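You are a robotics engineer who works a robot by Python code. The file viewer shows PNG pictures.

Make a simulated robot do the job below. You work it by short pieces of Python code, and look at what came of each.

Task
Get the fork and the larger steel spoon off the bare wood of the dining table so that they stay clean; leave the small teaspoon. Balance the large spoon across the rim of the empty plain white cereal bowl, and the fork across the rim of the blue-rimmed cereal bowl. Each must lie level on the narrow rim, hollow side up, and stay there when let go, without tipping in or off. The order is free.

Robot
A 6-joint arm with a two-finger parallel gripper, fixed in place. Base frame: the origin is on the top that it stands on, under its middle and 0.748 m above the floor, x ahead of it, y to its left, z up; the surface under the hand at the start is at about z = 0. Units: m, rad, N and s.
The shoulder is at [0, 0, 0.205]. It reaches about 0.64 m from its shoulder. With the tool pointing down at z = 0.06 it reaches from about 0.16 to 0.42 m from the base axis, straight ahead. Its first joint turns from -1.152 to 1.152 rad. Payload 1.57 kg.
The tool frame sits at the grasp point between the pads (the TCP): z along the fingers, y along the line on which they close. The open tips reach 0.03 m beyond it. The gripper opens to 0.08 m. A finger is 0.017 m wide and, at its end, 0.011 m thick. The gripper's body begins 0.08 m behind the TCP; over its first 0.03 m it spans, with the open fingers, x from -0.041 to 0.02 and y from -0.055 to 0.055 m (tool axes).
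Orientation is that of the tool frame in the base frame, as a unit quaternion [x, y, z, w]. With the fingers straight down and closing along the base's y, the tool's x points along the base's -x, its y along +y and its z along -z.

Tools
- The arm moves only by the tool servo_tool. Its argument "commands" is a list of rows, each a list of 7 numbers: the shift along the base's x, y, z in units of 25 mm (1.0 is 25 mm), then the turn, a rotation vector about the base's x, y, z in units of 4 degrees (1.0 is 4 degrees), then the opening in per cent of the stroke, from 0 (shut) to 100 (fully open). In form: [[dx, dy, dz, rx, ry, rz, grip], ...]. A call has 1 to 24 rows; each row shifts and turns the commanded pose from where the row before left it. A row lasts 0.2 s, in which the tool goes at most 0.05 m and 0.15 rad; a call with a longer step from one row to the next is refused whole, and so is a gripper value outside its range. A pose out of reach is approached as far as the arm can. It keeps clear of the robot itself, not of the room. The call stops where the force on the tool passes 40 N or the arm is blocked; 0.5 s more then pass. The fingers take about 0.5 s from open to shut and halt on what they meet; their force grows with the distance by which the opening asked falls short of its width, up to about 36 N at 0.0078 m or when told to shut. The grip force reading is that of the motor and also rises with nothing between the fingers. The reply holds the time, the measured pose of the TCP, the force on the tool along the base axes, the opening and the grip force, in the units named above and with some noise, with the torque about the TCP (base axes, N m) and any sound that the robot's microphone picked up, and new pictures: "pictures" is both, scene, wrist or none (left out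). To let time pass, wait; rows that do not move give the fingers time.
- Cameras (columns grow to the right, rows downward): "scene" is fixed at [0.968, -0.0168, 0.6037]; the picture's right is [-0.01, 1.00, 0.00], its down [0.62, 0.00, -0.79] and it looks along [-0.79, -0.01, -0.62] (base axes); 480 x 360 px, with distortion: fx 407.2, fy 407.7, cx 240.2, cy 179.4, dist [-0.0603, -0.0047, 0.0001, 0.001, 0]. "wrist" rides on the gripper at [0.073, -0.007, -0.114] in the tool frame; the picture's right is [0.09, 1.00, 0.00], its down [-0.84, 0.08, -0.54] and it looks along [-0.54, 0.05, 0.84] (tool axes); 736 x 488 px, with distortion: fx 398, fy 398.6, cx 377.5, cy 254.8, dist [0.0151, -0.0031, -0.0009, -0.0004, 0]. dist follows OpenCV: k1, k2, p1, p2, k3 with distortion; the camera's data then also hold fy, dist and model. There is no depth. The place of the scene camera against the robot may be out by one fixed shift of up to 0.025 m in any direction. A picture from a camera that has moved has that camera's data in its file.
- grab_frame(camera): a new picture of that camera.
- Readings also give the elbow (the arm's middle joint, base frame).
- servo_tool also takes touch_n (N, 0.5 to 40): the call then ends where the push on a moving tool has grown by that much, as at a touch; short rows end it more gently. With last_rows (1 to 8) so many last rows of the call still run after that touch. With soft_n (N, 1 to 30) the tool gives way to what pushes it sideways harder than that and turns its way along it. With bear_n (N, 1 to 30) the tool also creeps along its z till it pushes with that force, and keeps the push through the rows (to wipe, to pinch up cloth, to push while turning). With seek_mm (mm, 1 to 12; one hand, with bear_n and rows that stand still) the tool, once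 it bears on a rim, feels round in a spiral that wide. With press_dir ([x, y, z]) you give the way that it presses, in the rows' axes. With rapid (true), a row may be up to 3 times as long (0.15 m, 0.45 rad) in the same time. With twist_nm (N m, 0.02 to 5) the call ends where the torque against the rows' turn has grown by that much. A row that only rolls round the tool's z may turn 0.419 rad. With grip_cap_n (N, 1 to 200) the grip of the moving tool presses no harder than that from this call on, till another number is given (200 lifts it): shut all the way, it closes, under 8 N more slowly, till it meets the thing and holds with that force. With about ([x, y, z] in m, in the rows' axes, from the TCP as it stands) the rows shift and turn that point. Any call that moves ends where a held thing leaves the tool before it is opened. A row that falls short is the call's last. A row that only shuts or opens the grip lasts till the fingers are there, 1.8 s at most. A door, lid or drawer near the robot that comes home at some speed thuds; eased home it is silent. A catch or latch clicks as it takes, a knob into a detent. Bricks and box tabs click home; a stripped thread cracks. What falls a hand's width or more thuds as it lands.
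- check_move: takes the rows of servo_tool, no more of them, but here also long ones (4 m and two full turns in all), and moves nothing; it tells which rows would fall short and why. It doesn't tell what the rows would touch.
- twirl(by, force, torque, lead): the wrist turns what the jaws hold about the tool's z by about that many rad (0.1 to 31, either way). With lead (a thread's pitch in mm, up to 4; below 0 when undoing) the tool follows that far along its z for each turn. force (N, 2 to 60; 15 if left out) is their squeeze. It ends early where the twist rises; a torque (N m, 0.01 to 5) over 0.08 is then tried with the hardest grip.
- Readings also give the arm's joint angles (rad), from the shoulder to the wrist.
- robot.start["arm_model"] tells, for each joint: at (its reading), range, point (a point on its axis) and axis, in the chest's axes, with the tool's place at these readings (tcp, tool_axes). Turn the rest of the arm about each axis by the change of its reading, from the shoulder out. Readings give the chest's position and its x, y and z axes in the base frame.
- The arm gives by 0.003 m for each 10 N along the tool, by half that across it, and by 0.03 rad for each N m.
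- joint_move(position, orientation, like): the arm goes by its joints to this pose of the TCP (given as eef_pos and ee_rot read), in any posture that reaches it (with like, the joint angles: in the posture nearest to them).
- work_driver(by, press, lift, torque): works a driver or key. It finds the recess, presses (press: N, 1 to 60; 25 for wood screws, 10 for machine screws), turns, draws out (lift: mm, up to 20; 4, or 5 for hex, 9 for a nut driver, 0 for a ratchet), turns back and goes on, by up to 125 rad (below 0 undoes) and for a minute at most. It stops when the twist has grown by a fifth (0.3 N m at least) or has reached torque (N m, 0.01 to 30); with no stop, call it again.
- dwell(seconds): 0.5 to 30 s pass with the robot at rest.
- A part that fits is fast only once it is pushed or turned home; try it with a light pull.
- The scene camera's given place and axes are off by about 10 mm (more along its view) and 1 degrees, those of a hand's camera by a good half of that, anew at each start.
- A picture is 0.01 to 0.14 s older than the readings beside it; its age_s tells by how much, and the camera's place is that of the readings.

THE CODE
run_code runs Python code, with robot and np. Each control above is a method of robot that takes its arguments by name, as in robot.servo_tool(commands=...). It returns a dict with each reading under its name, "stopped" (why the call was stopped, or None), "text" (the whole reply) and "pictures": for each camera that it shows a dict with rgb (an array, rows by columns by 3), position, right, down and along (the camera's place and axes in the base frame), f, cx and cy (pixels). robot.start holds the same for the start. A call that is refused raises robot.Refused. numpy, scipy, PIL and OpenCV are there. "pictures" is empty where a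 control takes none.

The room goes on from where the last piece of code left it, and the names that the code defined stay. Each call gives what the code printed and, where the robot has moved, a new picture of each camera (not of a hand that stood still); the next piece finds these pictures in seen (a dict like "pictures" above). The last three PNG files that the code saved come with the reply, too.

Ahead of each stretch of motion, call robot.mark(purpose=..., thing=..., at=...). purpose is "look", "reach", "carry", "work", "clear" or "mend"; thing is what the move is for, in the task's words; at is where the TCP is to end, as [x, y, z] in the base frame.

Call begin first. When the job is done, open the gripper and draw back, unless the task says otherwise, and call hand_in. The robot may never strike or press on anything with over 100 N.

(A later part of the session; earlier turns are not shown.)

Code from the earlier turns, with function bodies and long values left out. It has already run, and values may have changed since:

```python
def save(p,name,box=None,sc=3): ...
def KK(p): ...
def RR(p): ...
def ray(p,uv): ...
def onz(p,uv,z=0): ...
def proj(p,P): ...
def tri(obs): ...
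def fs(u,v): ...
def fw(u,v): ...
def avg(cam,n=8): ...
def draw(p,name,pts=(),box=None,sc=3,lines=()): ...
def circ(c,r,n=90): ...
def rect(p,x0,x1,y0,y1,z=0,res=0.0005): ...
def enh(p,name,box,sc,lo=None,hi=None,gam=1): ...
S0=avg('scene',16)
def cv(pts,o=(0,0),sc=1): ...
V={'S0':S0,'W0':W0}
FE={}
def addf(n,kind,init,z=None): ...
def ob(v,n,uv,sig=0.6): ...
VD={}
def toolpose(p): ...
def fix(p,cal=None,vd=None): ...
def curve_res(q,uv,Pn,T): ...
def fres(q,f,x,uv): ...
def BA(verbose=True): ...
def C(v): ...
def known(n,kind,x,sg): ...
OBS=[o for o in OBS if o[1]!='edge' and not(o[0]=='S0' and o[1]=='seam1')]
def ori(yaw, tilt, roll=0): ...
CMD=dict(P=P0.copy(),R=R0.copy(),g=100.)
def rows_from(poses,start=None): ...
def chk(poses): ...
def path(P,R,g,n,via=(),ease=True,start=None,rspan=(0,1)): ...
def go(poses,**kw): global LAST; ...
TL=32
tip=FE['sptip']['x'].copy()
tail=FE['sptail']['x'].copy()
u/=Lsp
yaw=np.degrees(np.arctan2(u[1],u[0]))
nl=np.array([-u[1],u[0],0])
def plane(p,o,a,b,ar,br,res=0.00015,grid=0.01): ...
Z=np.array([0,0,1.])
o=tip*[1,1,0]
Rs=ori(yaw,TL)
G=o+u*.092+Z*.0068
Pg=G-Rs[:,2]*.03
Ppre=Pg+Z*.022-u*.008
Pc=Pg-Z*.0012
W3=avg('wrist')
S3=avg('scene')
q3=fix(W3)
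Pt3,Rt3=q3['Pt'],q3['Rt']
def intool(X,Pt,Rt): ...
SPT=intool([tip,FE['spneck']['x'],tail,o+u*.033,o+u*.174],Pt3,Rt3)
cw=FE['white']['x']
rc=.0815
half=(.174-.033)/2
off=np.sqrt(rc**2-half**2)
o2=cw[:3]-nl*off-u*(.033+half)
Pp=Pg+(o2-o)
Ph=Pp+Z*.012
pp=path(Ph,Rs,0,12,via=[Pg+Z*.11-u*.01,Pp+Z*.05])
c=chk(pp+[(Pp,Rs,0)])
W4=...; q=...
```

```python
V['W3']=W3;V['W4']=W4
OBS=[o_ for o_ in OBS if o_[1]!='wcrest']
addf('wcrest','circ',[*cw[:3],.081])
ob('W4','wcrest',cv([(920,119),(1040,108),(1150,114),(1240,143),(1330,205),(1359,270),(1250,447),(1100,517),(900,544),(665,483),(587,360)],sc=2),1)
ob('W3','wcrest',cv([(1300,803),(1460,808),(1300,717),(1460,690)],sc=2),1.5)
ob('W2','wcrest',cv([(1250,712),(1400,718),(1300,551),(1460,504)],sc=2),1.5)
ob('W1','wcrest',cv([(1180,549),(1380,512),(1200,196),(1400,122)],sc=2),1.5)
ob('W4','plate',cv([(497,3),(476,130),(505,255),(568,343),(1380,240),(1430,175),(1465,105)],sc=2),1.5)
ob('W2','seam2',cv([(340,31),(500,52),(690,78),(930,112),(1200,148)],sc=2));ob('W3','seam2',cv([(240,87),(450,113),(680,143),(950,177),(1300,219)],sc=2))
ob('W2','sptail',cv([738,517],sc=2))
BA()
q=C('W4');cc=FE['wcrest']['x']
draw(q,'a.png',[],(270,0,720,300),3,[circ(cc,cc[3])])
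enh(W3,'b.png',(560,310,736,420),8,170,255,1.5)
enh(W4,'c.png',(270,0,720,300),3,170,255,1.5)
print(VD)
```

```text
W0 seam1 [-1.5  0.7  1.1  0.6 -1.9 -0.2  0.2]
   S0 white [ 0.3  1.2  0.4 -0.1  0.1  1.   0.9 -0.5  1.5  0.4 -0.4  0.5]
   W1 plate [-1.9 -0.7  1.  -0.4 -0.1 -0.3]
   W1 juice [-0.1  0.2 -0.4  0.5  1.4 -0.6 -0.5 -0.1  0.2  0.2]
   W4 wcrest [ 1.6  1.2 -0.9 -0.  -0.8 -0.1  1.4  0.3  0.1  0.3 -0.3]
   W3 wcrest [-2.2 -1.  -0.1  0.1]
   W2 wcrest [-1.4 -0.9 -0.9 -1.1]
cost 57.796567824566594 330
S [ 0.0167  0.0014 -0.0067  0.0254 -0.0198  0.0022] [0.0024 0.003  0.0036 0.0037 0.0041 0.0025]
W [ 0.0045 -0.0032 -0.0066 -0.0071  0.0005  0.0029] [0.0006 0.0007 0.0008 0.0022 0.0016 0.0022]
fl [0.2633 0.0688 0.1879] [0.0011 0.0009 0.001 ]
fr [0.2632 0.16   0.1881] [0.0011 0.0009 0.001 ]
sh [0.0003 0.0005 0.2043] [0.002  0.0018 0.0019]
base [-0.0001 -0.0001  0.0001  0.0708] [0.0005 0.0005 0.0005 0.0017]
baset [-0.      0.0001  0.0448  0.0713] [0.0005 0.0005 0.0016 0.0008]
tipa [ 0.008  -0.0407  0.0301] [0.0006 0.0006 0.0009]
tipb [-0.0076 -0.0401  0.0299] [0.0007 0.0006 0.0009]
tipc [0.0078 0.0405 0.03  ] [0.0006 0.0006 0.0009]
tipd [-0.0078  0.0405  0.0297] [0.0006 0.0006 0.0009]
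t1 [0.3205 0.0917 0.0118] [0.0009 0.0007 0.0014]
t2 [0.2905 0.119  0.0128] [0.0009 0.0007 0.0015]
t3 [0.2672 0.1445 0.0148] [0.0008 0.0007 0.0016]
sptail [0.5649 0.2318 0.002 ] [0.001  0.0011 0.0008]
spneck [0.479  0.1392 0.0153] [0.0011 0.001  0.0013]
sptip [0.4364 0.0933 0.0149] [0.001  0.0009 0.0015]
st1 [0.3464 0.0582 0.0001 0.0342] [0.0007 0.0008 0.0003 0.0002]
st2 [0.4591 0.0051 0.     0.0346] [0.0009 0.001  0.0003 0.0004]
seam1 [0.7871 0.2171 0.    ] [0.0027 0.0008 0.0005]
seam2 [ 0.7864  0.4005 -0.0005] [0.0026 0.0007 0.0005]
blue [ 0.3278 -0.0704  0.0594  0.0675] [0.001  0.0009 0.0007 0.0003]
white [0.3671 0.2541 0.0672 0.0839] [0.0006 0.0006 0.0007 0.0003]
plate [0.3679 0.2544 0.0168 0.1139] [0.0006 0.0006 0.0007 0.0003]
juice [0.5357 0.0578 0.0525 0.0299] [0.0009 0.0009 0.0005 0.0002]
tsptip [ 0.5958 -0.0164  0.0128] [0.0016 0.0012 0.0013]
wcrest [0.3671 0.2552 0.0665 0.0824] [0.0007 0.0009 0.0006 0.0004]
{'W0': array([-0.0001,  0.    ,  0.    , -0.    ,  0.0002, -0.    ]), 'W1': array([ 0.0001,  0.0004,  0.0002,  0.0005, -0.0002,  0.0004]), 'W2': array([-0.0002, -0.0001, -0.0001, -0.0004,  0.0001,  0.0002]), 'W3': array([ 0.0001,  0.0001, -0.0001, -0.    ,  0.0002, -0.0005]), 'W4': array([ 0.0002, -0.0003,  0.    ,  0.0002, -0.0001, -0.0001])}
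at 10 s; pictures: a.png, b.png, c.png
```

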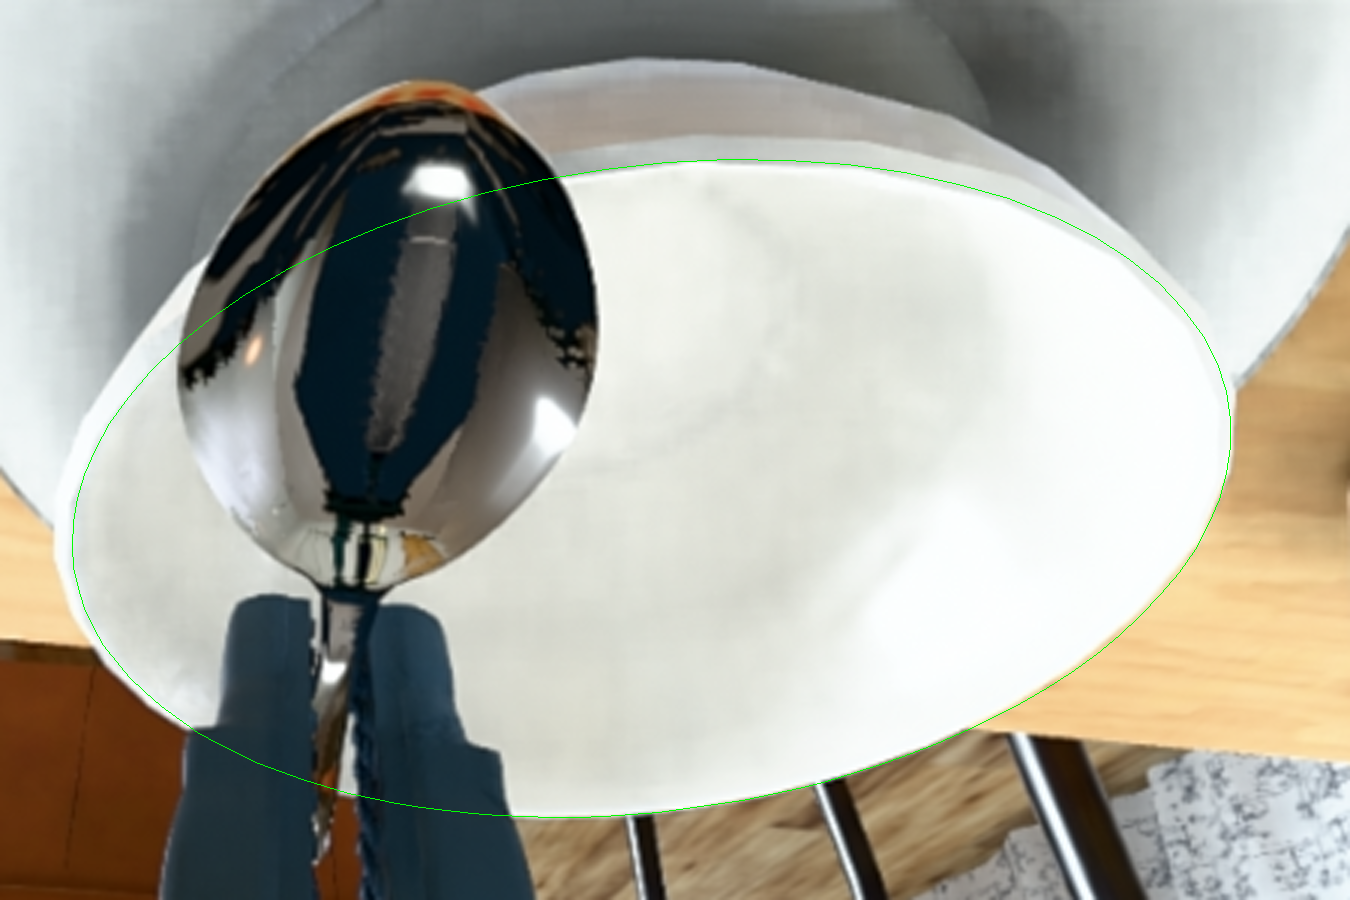

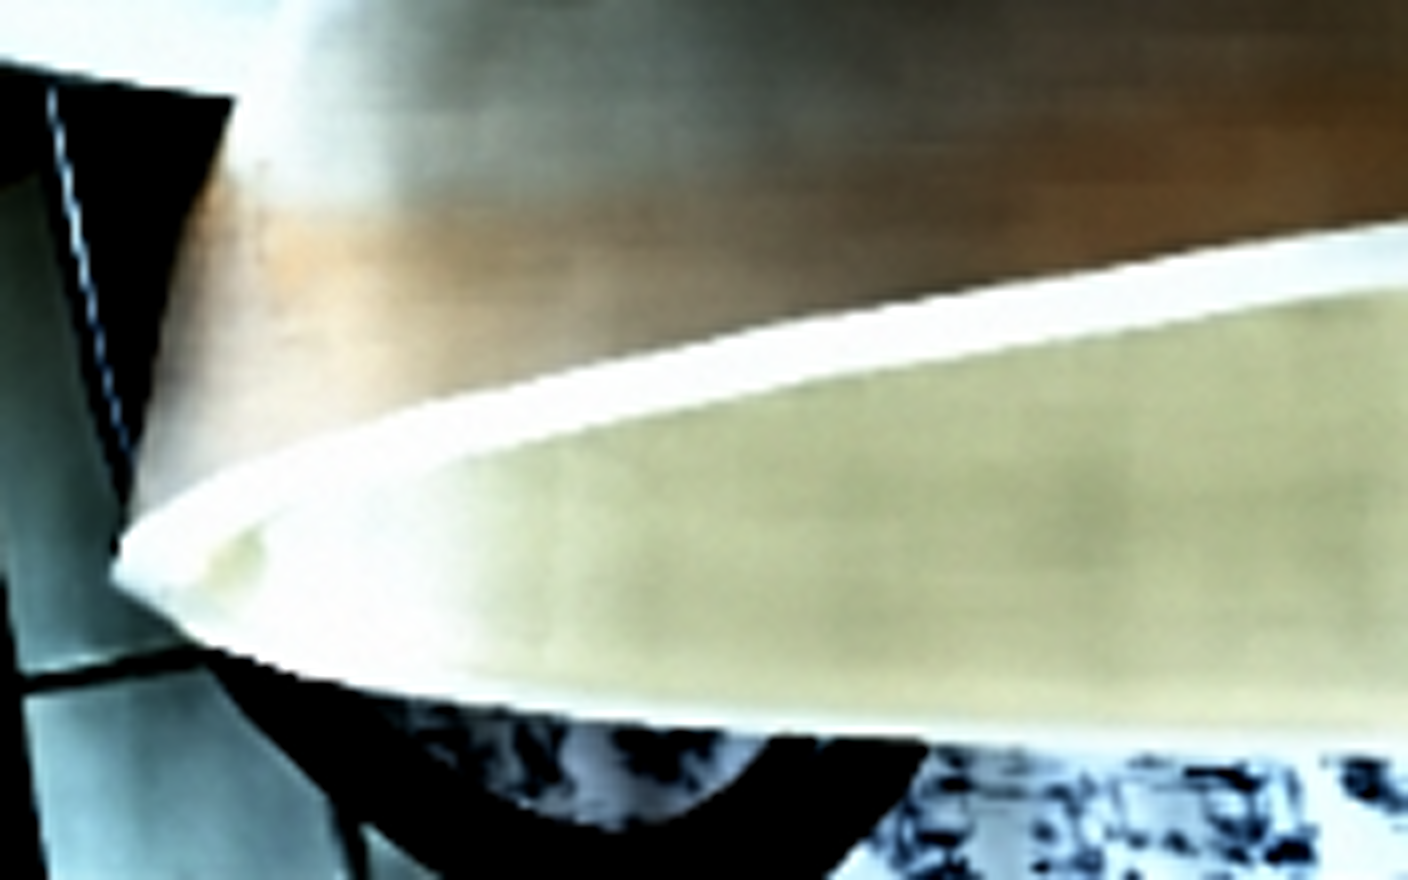

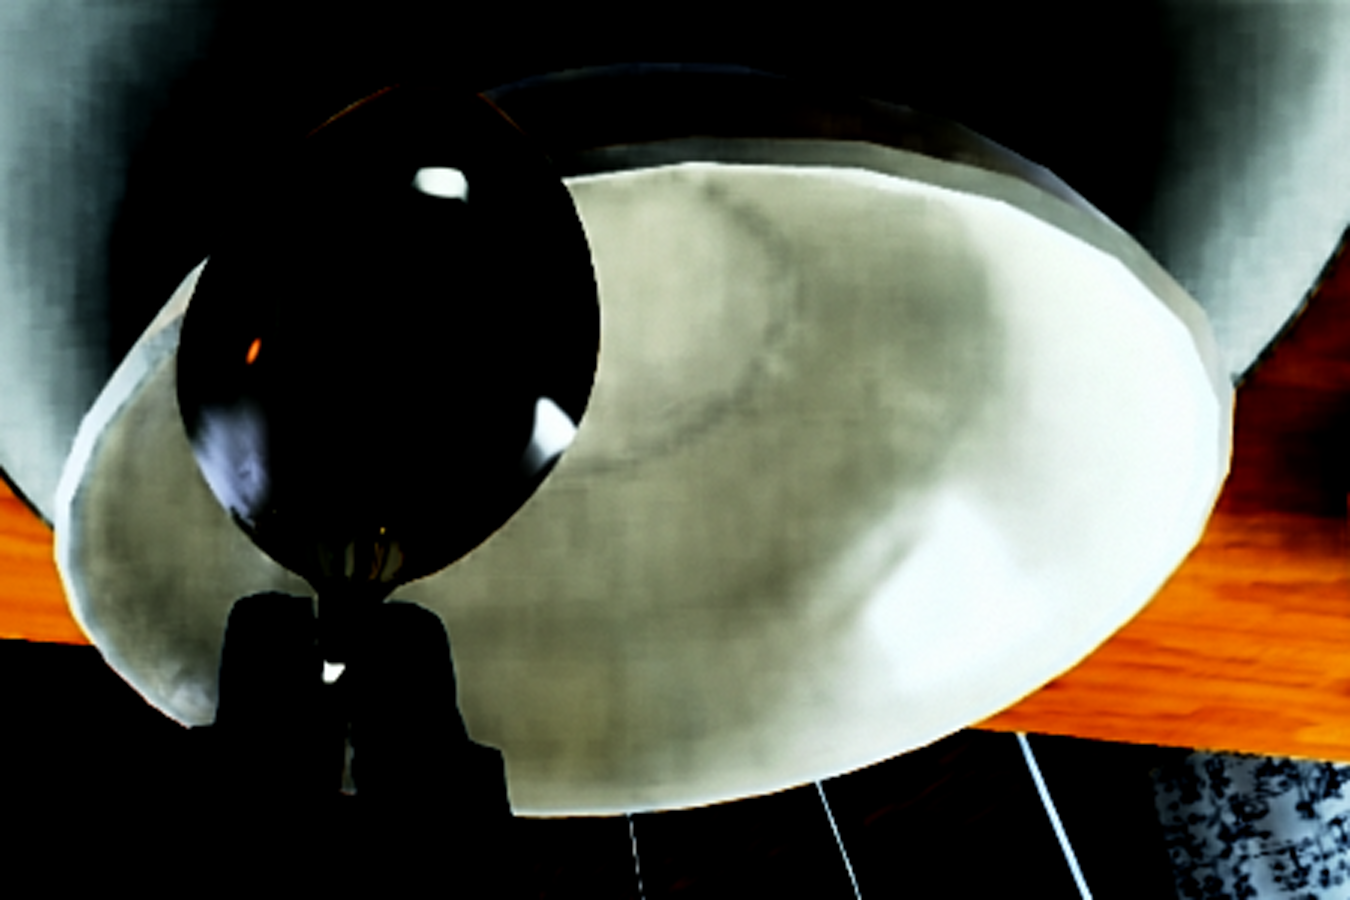

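```python
Pp2=Pp+[0,.001,0];Pp2[2]=.0980
robot.mark(purpose='carry',thing='large steel spoon',at=Pp2.tolist())
zs=[.1085,.1055,.1032,.1016,.1005,.0997,.0991,.0985,.0980]
pp=[(np.array([Pp2[0],Pp2[1],z]),Rs,0) for z in zs]+[(Pp2,Rs,0)]*2
r=go(pp,touch_n=1.2)
W5=avg('wrist');S5=avg('scene')
q=fix(W5);print(q['Pt'],q['Pt']-Pp2);X=q['Pt']+SPT@q['Rt'].T;print(X,np.linalg.norm((X-cc[:3])[:,:2],axis=1))
draw(q,'a.png',X,(270,0,720,300),3,[circ(cc,cc[3])])
draw(fix(S5),'b.png',X,(290,130,430,260),8,[circ(cc,cc[3])])
```

```text
time_s: 12.2
eef_pos: [0.3788, 0.206, 0.0993]
ee_rot: [-0.384, 0.88, 0.111, 0.255]
contact_force: [0.6, 0.5, 0.3]
torque: [0.02, -0.01, 0.03]
opening: 0.006
grip_force: 16.0
joint angles: [-0.504, 0.637, 0.0, 1.484, 0.351, 0.508, -0.581]
elbow: [0.133, 0.074, 0.3711]
joints allow a turn about the tool's z of: [3.491, -2.443]
chest position: [0.0001, 0.0004, 0.2049]
chest axes: [[1.0, 0.0, 0.0], [0.0, 1.0, 0.0], [0.0, 0.0, 1.0]]
stopped in row 9: the force on the tool changed by as much as was asked; the commanded pose now lies on the row's line, as far along as the tool got
err [ 0.0001 -0.0008  0.0013] [ 0.0036 -0.004   0.0002]
[0.3794 0.2064 0.0997] [ 0.0007 -0.0004  0.0017]
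[[0.3278 0.1515 0.0827]
 [0.3704 0.1972 0.083 ]
 [0.4563 0.2894 0.0695]
 [0.3503 0.1757 0.0678]
 [0.4465 0.2788 0.0678]] [0.1108 0.058  0.0956 0.0812 0.0828]
at 12 s; pictures: scene, wrist, a.png, b.png
```

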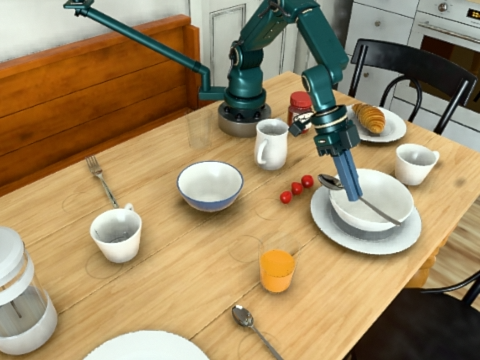

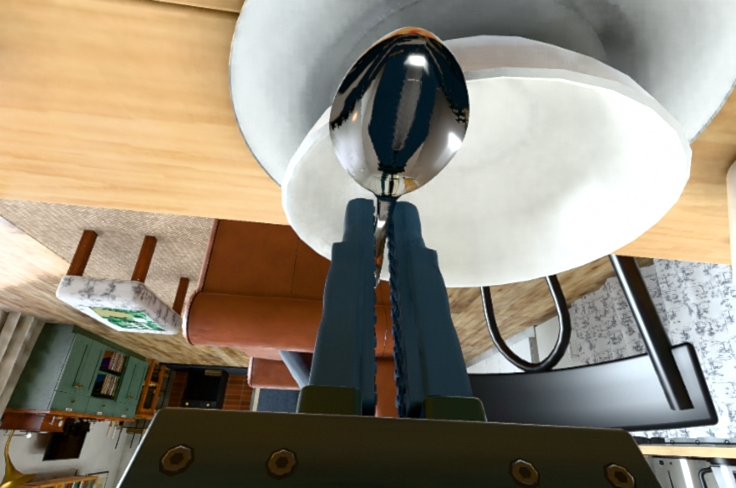

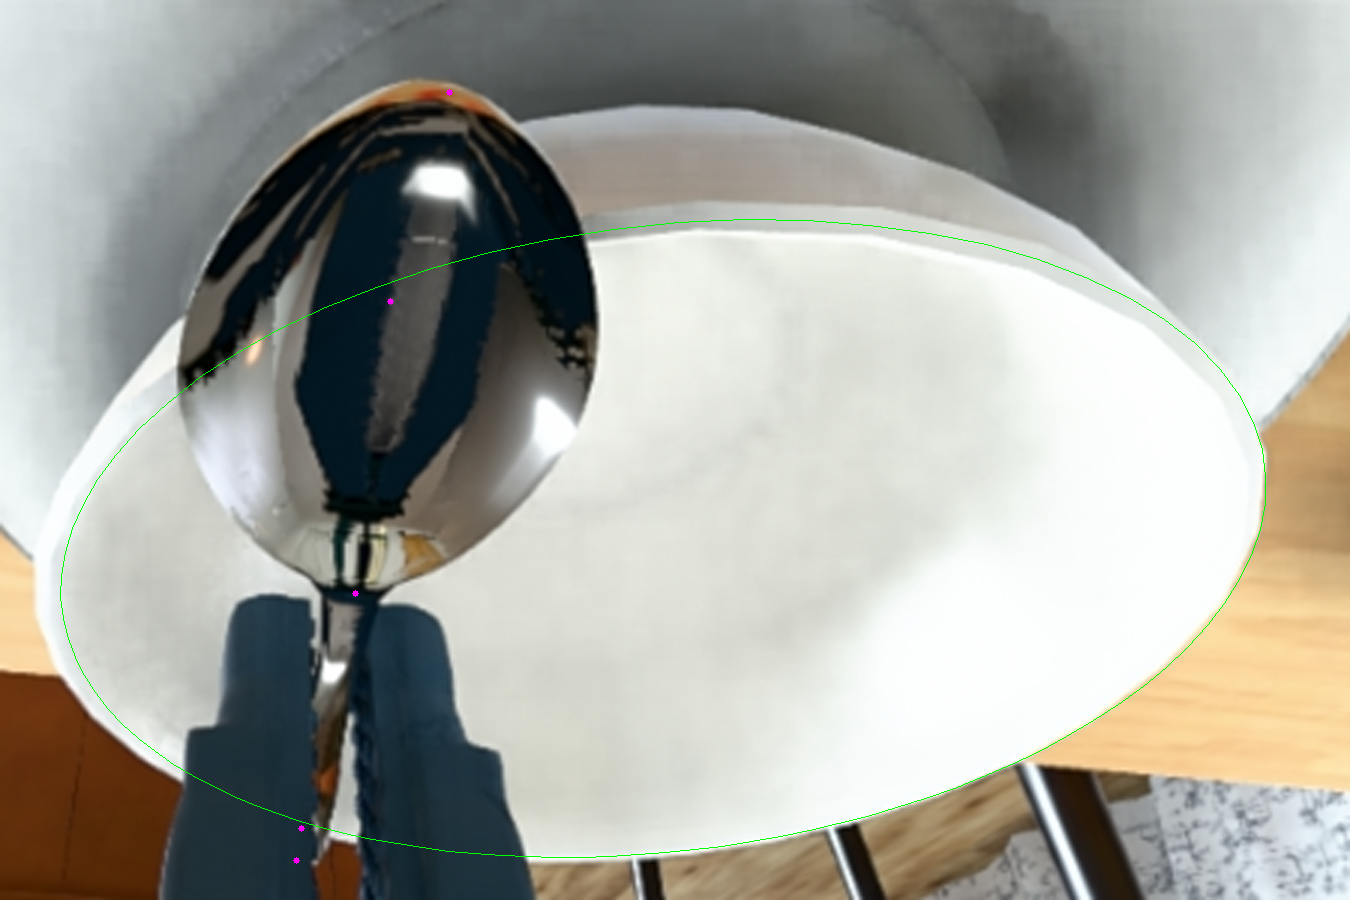

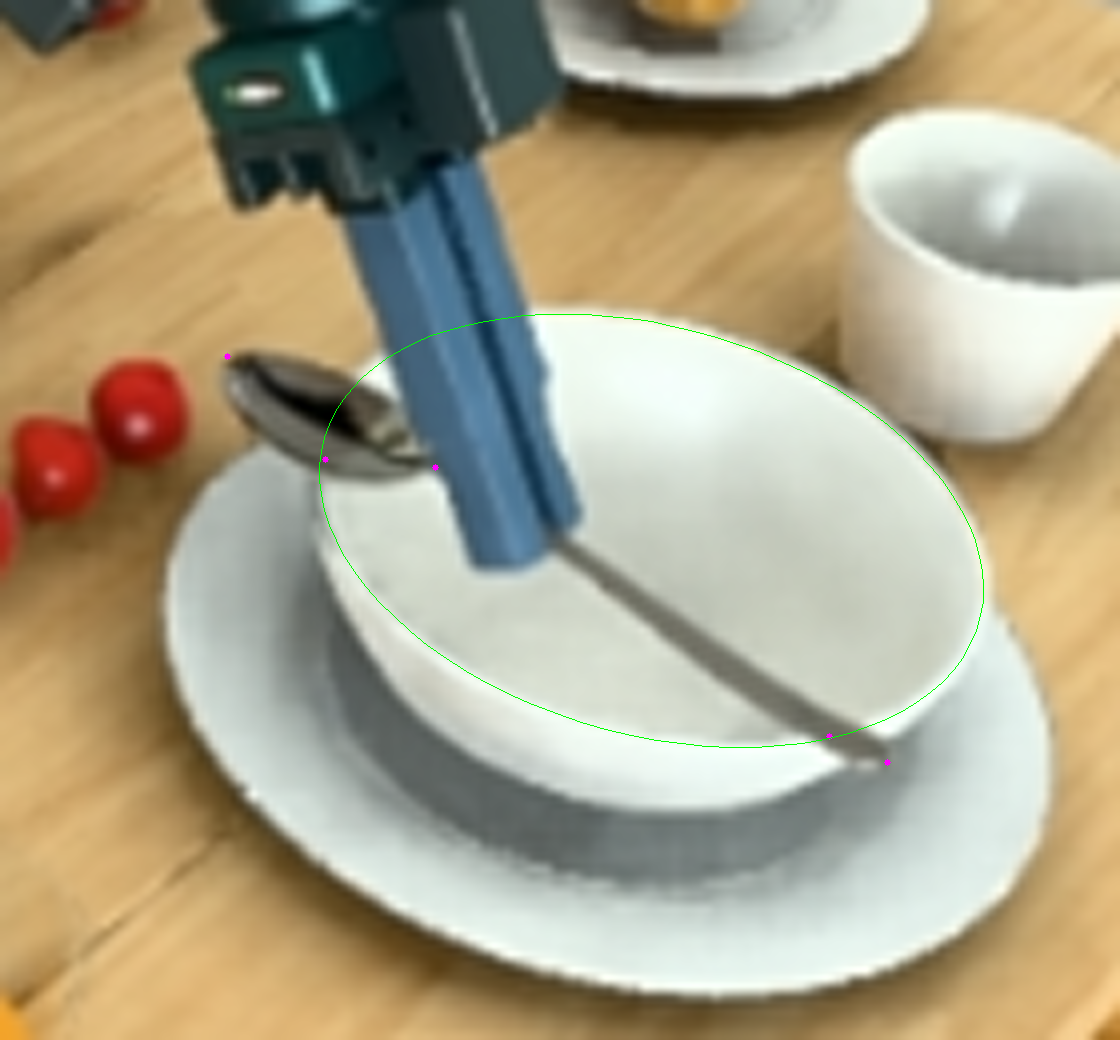

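```python
CMD['P'][2]=.0988
robot.mark(purpose='clear',thing='large steel spoon',at=CMD['P'].tolist())
Pn=CMD['P'].copy()
r=go([(Pn,Rs,g_) for g_ in(12,18,28,38)])
W6=avg('wrist');S6=avg('scene')
draw(fix(W6),'a.png',X,(270,0,720,300),3,[circ(cc,cc[3])])
draw(fix(S6),'b.png',X,(290,130,430,260),8,[circ(cc,cc[3])])
```

```text
time_s: 13.1
eef_pos: [0.3788, 0.2056, 0.0994]
ee_rot: [-0.384, 0.88, 0.111, 0.255]
contact_force: [1.2, 0.2, 1.1]
mean force: [-0.1, -0.27, 0.16]
torque: [-0.01, -0.02, 0.02]
opening: 0.0304
grip_force: 0.0
joint angles: [-0.504, 0.635, 0.0, 1.484, 0.353, 0.508, -0.583]
elbow: [0.1336, 0.0759, 0.3726]
joints allow a turn about the tool's z of: [3.491, -2.443]
chest position: [0.0001, 0.0004, 0.2049]
chest axes: [[1.0, 0.0, 0.0], [0.0, 1.0, 0.0], [0.0, 0.0, 1.0]]
err [ 0.0001 -0.0012  0.0006] [ 0.0036 -0.004   0.0002]
at 13 s; pictures: scene, wrist, a.png, b.png
```

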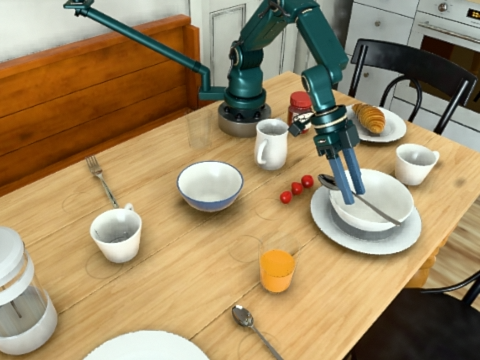

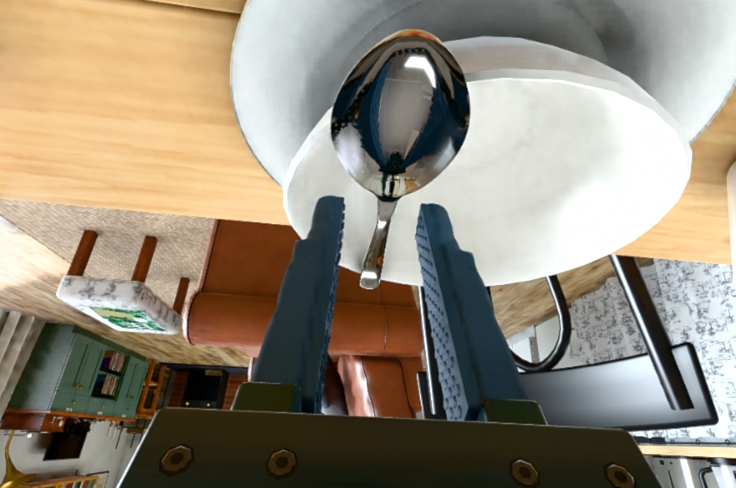

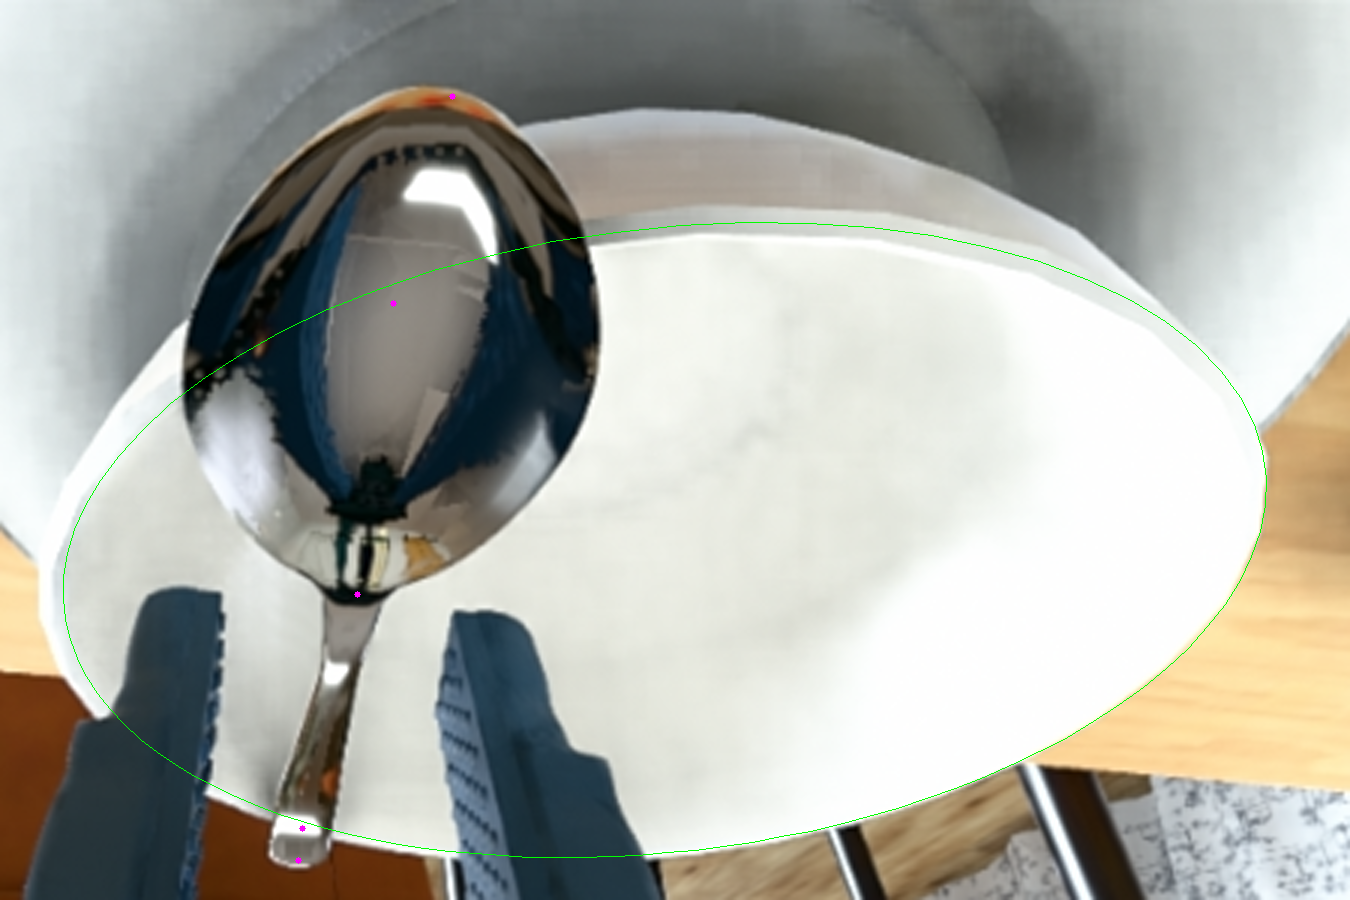

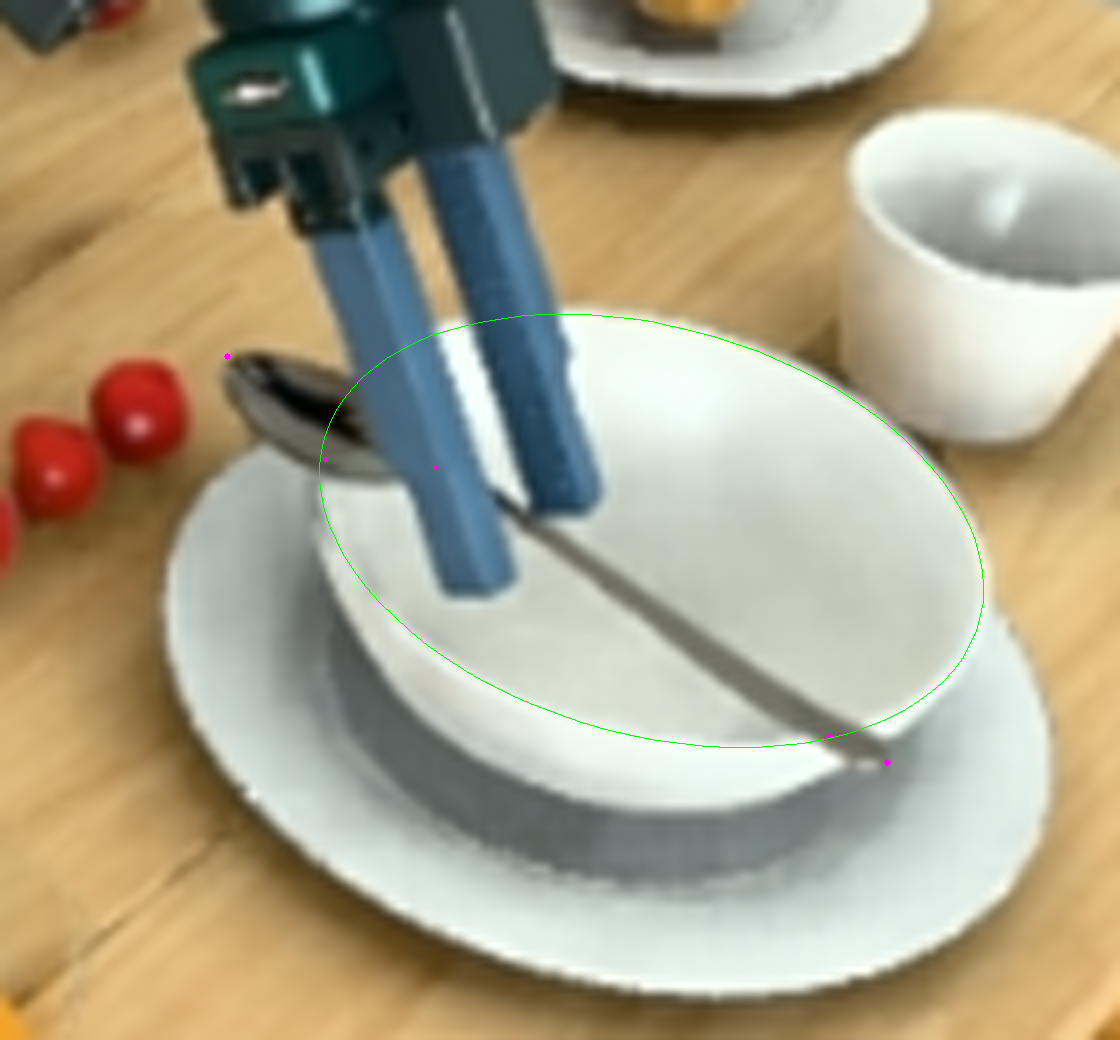

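```python
F=onz(C('S0'),cv([(158,130),(235,285),(372,545)],(70,140),8),0.012);print(F)
ft=onz(C('S0'),cv([(158,130)],(70,140),8),0.016);fe=onz(C('S0'),cv([(372,545)],(70,140),8),0.003);print(ft,fe,np.linalg.norm(fe-ft))
uf=(fe-ft)*[1,1,0];uf/=np.linalg.norm(uf);yf=np.degrees(np.arctan2(uf[1],uf[0]));print(yf)
Pm=np.array([.21,-.27,.16])
for tl,ro in ((0,0),(8,0),(14,0),(0,-2),(8,-2),(0,-4),(0,-6)):
    R=ori(yf,tl,ro);Gf=ft*[1,1,0]+uf*.10+Z*.003;P=Gf-R[:,2]*.03
    print(tl,ro,P,np.hypot(*P[:2]),chk([(CMD['P']+Z*.08,Rs,40),(Pm,R,40),(P+Z*.02,R,40),(P,R,40)]))
```

```text
[[ 0.1883 -0.3761  0.012 ]
 [ 0.2624 -0.3314  0.012 ]
 [ 0.3686 -0.2656  0.012 ]]
[ 0.1938 -0.3736  0.016 ] [ 0.3591 -0.2694  0.003 ] 0.1958589698513482
32.21023830093027
0 0 [ 0.2784 -0.3203  0.033 ] 0.42435968710609406 would fall short: row 3 (row 3: the arm is stretched; short by 0.008 m and 0.0 rad; no clear posture reaches the last pose from here; it does with the tool turned by [-0.227, -0.14, 0.0] rad about the base axes)
8 0 [ 0.2748 -0.3225  0.0327] 0.4237421274724759 every row is in reach
14 0 [ 0.2722 -0.3242  0.0321] 0.42331204220227037 every row is in reach
0 -2 [ 0.2778 -0.3194  0.033 ] 0.42332501461406813 every row is in reach
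8 -2 [ 0.2743 -0.3216  0.0327] 0.42271602717636836 every row is in reach
0 -4 [ 0.2773 -0.3185  0.0329] 0.4222916632933904 every row is in reach
0 -6 [ 0.2767 -0.3176  0.0328] 0.42126089223513546 every row is in reach
at 13 s; pictures: scene, wrist
```

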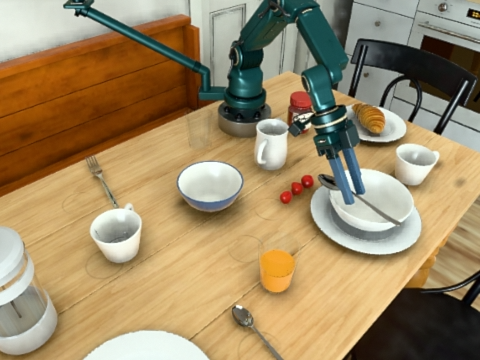

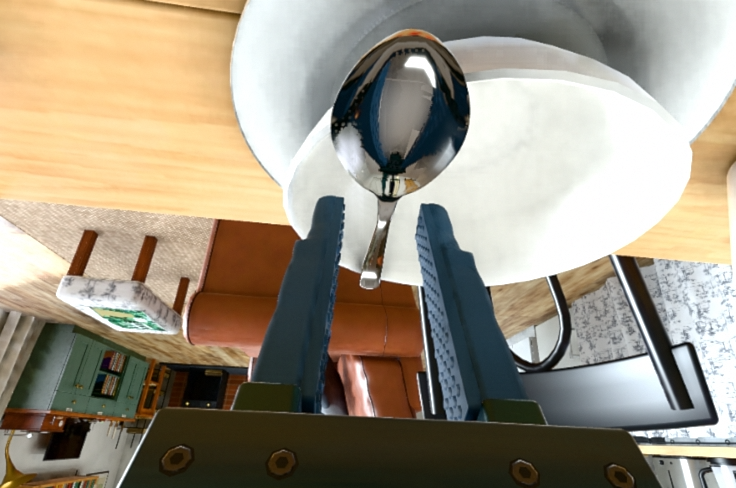

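```python
Pu=CMD['P']+Z*.045-u*.006
robot.mark(purpose='clear',thing='large steel spoon',at=Pu.tolist())
p1=path(Pu,Rs,45,3)
Pm=np.array([.205,-.275,.16]);Rm=ori(yf,2)
p2=path(Pm,Rm,55,19,via=[Pu+[-.01,-.07,.075],(.31,-.14,.205)],start=dict(P=Pu,R=Rs,g=45))
print(np.abs(np.linalg.norm(np.array(rows_from(p1+p2))[:,:3],axis=1)).max());c=chk(p1+p2);print(c)
if 'every row' in c:
    go(p1)
    robot.mark(purpose='reach',thing='fork',at=[.273,-.323,.032])
    r=go(p2)
    V['W7']=avg('wrist');S7=avg('scene')
    save(V['W7'],'a.png',sc=2)
    draw(fix(S7),'b.png',X,(290,130,430,260),8)
```

```text
1.787424391955232
every row is in reach
time_s: 14.2
eef_pos: [0.3758, 0.201, 0.1439]
ee_rot: [-0.384, 0.881, 0.11, 0.255]
contact_force: [-0.7, -0.1, -0.3]
torque: [0.0, -0.01, 0.04]
opening: 0.0345
grip_force: 0.1
joint angles: [-0.497, 0.532, 0.0, 1.438, 0.284, 0.653, -0.508]
elbow: [0.1193, 0.0654, 0.3891]
joints allow a turn about the tool's z of: [3.491, -2.443]
chest position: [0.0001, 0.0004, 0.2049]
chest axes: [[1.0, 0.0, 0.0], [0.0, 1.0, 0.0], [0.0, 0.0, 1.0]]
err [ 0.0012 -0.0014  0.0001] [ 0.0016 -0.0043 -0.0011]
time_s: 18.4
eef_pos: [0.2032, -0.2756, 0.1606]
ee_rot: [-0.28, 0.96, 0.008, 0.018]
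contact_force: [0.0, 0.5, -0.5]
torque: [-0.02, 0.03, 0.01]
opening: 0.0434
grip_force: 0.0
joint angles: [0.841, 0.595, 0.0, 1.117, 0.042, 1.426, -1.412]
elbow: [0.0979, -0.1097, 0.3795]
joints allow a turn about the tool's z of: [4.363, -1.571]
chest position: [0.0001, 0.0004, 0.2049]
chest axes: [[1.0, 0.0, 0.0], [0.0, 1.0, 0.0], [0.0, 0.0, 1.0]]
err [-0.0018 -0.0006  0.0006] [ 0.0067 -0.0007  0.0055]
at 18 s; pictures: scene, wrist, a.png, b.png
```

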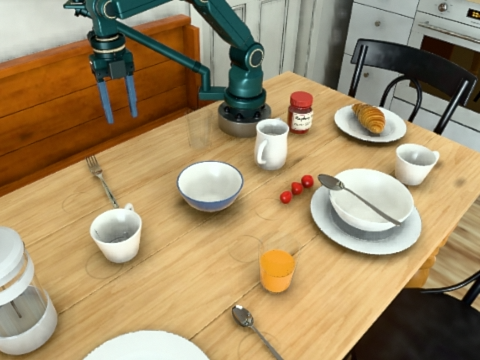

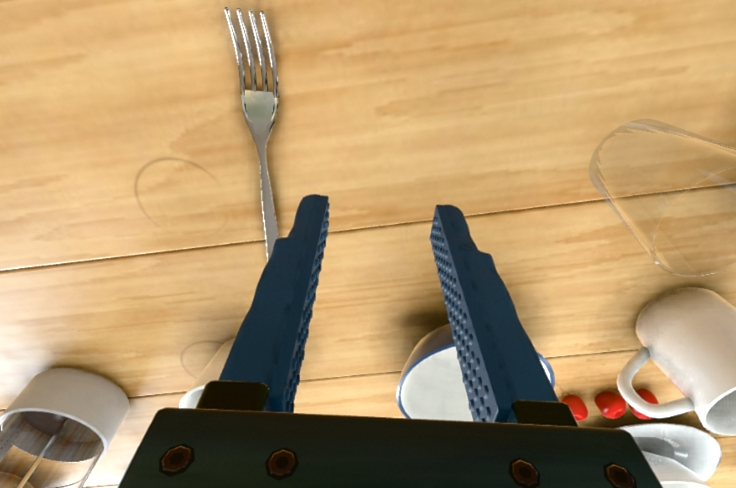

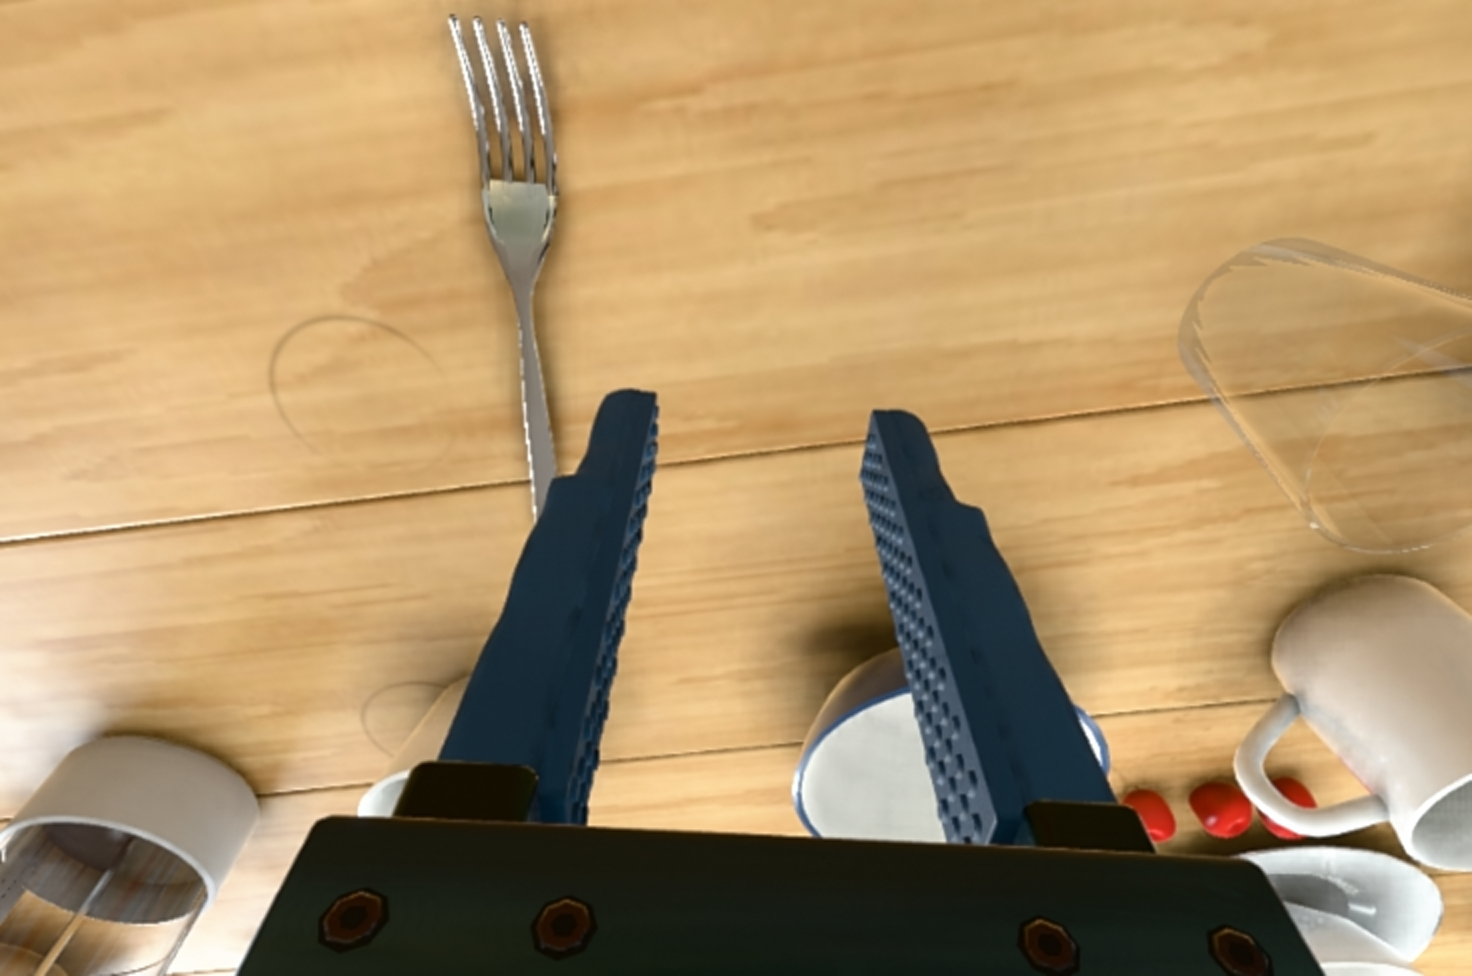

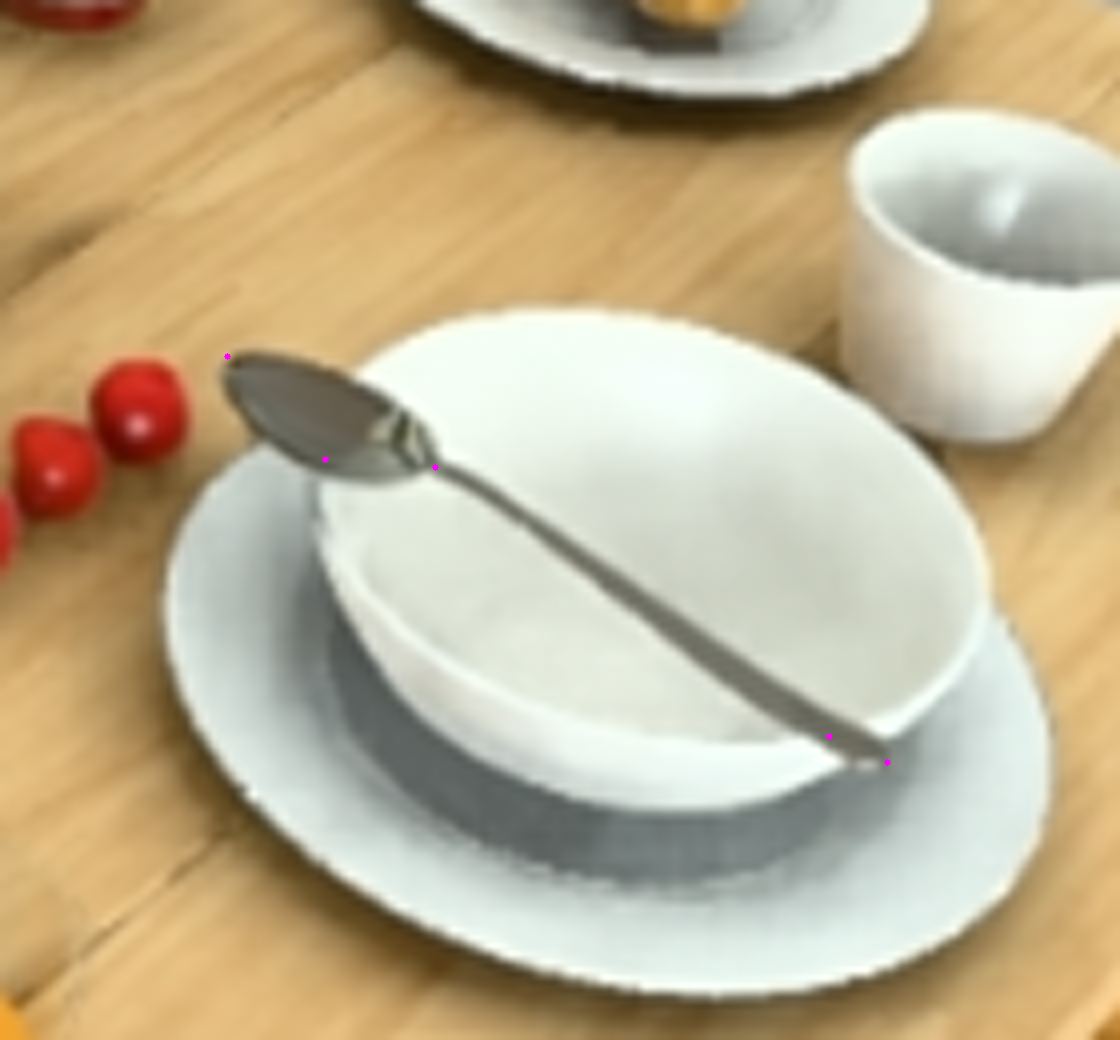

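```python
enh(V['W7'],'a.png',(200,0,310,270),5,0,255)
enh(S0,'b.png',(50,145,150,225),14,60,230)
ob('W7','seam1',cv([(265,795),(365,786),(610,761),(790,744),(1100,714),(1270,698)],sc=2))
ob('W7','blue',cv([(797,790),(812,745),(850,712),(900,691),(1092,725),(1106,760),(812,830)],sc=2),1)
ob('W7','t2',cv([1219,809],sc=2),1)
addf('ftip','pt',ft);ob('W7','ftip',cv([489,18],sc=2));ob('S0','ftip',cv([158,129],(70,140),8),.8)
addf('st3','circ',[.32,-.35,0,.034],(0,.0003));ob('W7','st3',cv([(271,380),(285,338),(335,316),(390,329),(430,358),(285,420)],sc=2));ob('S0','st3',cv([(188,615),(205,592),(245,577)],sc=3),1)
BA()
```

```text
W0 seam1 [-1.9  0.4  0.9  0.5 -2.  -0.1  0.4]
   S0 white [ 0.3  1.3  0.5 -0.   0.2  1.   0.9 -0.5  1.6  0.5 -0.3  0.5]
   W1 plate [-2.  -0.6  1.2  0.   0.3 -0.1]
   W1 juice [-0.   0.1 -0.4  0.5  1.4 -0.6 -0.6 -0.2  0.3  0.2]
   W4 wcrest [ 1.3  1.  -1.  -0.  -0.6  0.1  1.2  0.2  0.1  0.5 -0.1]
   W3 wcrest [-2.5 -1.5 -0.1 -0. ]
   W2 wcrest [-1.6 -1.3 -1.  -1.3]
cost 68.4646152157614 365
S [ 0.0181 -0.0005 -0.0032  0.0268 -0.022   0.0018] [0.0023 0.0024 0.0031 0.0026 0.004  0.0021]
W [ 0.0048 -0.0042 -0.0079 -0.0097 -0.0002  0.0029] [0.0005 0.0006 0.0007 0.0017 0.0015 0.0014]
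fl [0.2631 0.0684 0.1881] [0.0011 0.001  0.001 ]
fr [0.263  0.1598 0.1884] [0.0011 0.0009 0.001 ]
sh [0.0003 0.0003 0.2044] [0.002  0.0018 0.0019]
base [-0.0001 -0.0001  0.0001  0.0716] [0.0005 0.0005 0.0005 0.0017]
baset [-0.     -0.0001  0.0446  0.0715] [0.0005 0.0005 0.0016 0.0008]
tipa [ 0.0077 -0.0415  0.0299] [0.0006 0.0006 0.0009]
tipb [-0.008  -0.0409  0.0296] [0.0006 0.0006 0.0009]
tipc [0.0074 0.0403 0.0298] [0.0006 0.0006 0.0009]
tipd [-0.0084  0.0403  0.0294] [0.0007 0.0006 0.0009]
t1 [0.3207 0.0912 0.0116] [0.0009 0.0007 0.0014]
t2 [0.2909 0.1185 0.0123] [0.0007 0.0007 0.0011]
t3 [0.2672 0.1442 0.0146] [0.0008 0.0007 0.0016]
sptail [0.5656 0.2321 0.0025] [0.001  0.001  0.0008]
spneck [0.4796 0.139  0.0154] [0.001  0.0009 0.0013]
sptip [0.4368 0.0928 0.015 ] [0.0009 0.0008 0.0015]
st1 [0.3466 0.0575 0.0001 0.0343] [0.0006 0.0007 0.0003 0.0002]
st2 [0.4598 0.0043 0.     0.0348] [0.0007 0.0008 0.0003 0.0004]
seam1 [ 0.788   0.2163 -0.0004] [0.0019 0.0007 0.0005]
seam2 [ 0.7859  0.4008 -0.0006] [0.0018 0.0007 0.0005]
blue [ 0.3281 -0.072   0.0588  0.0679] [0.0006 0.0007 0.0005 0.0002]
white [0.3675 0.2542 0.0677 0.0842] [0.0006 0.0006 0.0007 0.0003]
plate [0.3681 0.2545 0.0173 0.1143] [0.0005 0.0005 0.0007 0.0003]
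juice [0.5365 0.0571 0.0528 0.03  ] [0.0008 0.0007 0.0005 0.0002]
tsptip [ 0.5968 -0.0172  0.0128] [0.0015 0.001  0.0013]
wcrest [0.367  0.2544 0.0677 0.0825] [0.0006 0.0009 0.0006 0.0004]
ftip [ 0.1959 -0.3751  0.0173] [0.0009 0.0009 0.0024]
st3 [ 0.3436 -0.3585 -0.      0.0343] [0.0009 0.0009 0.0003 0.0005]
at 18 s; pictures: a.png, b.png
```

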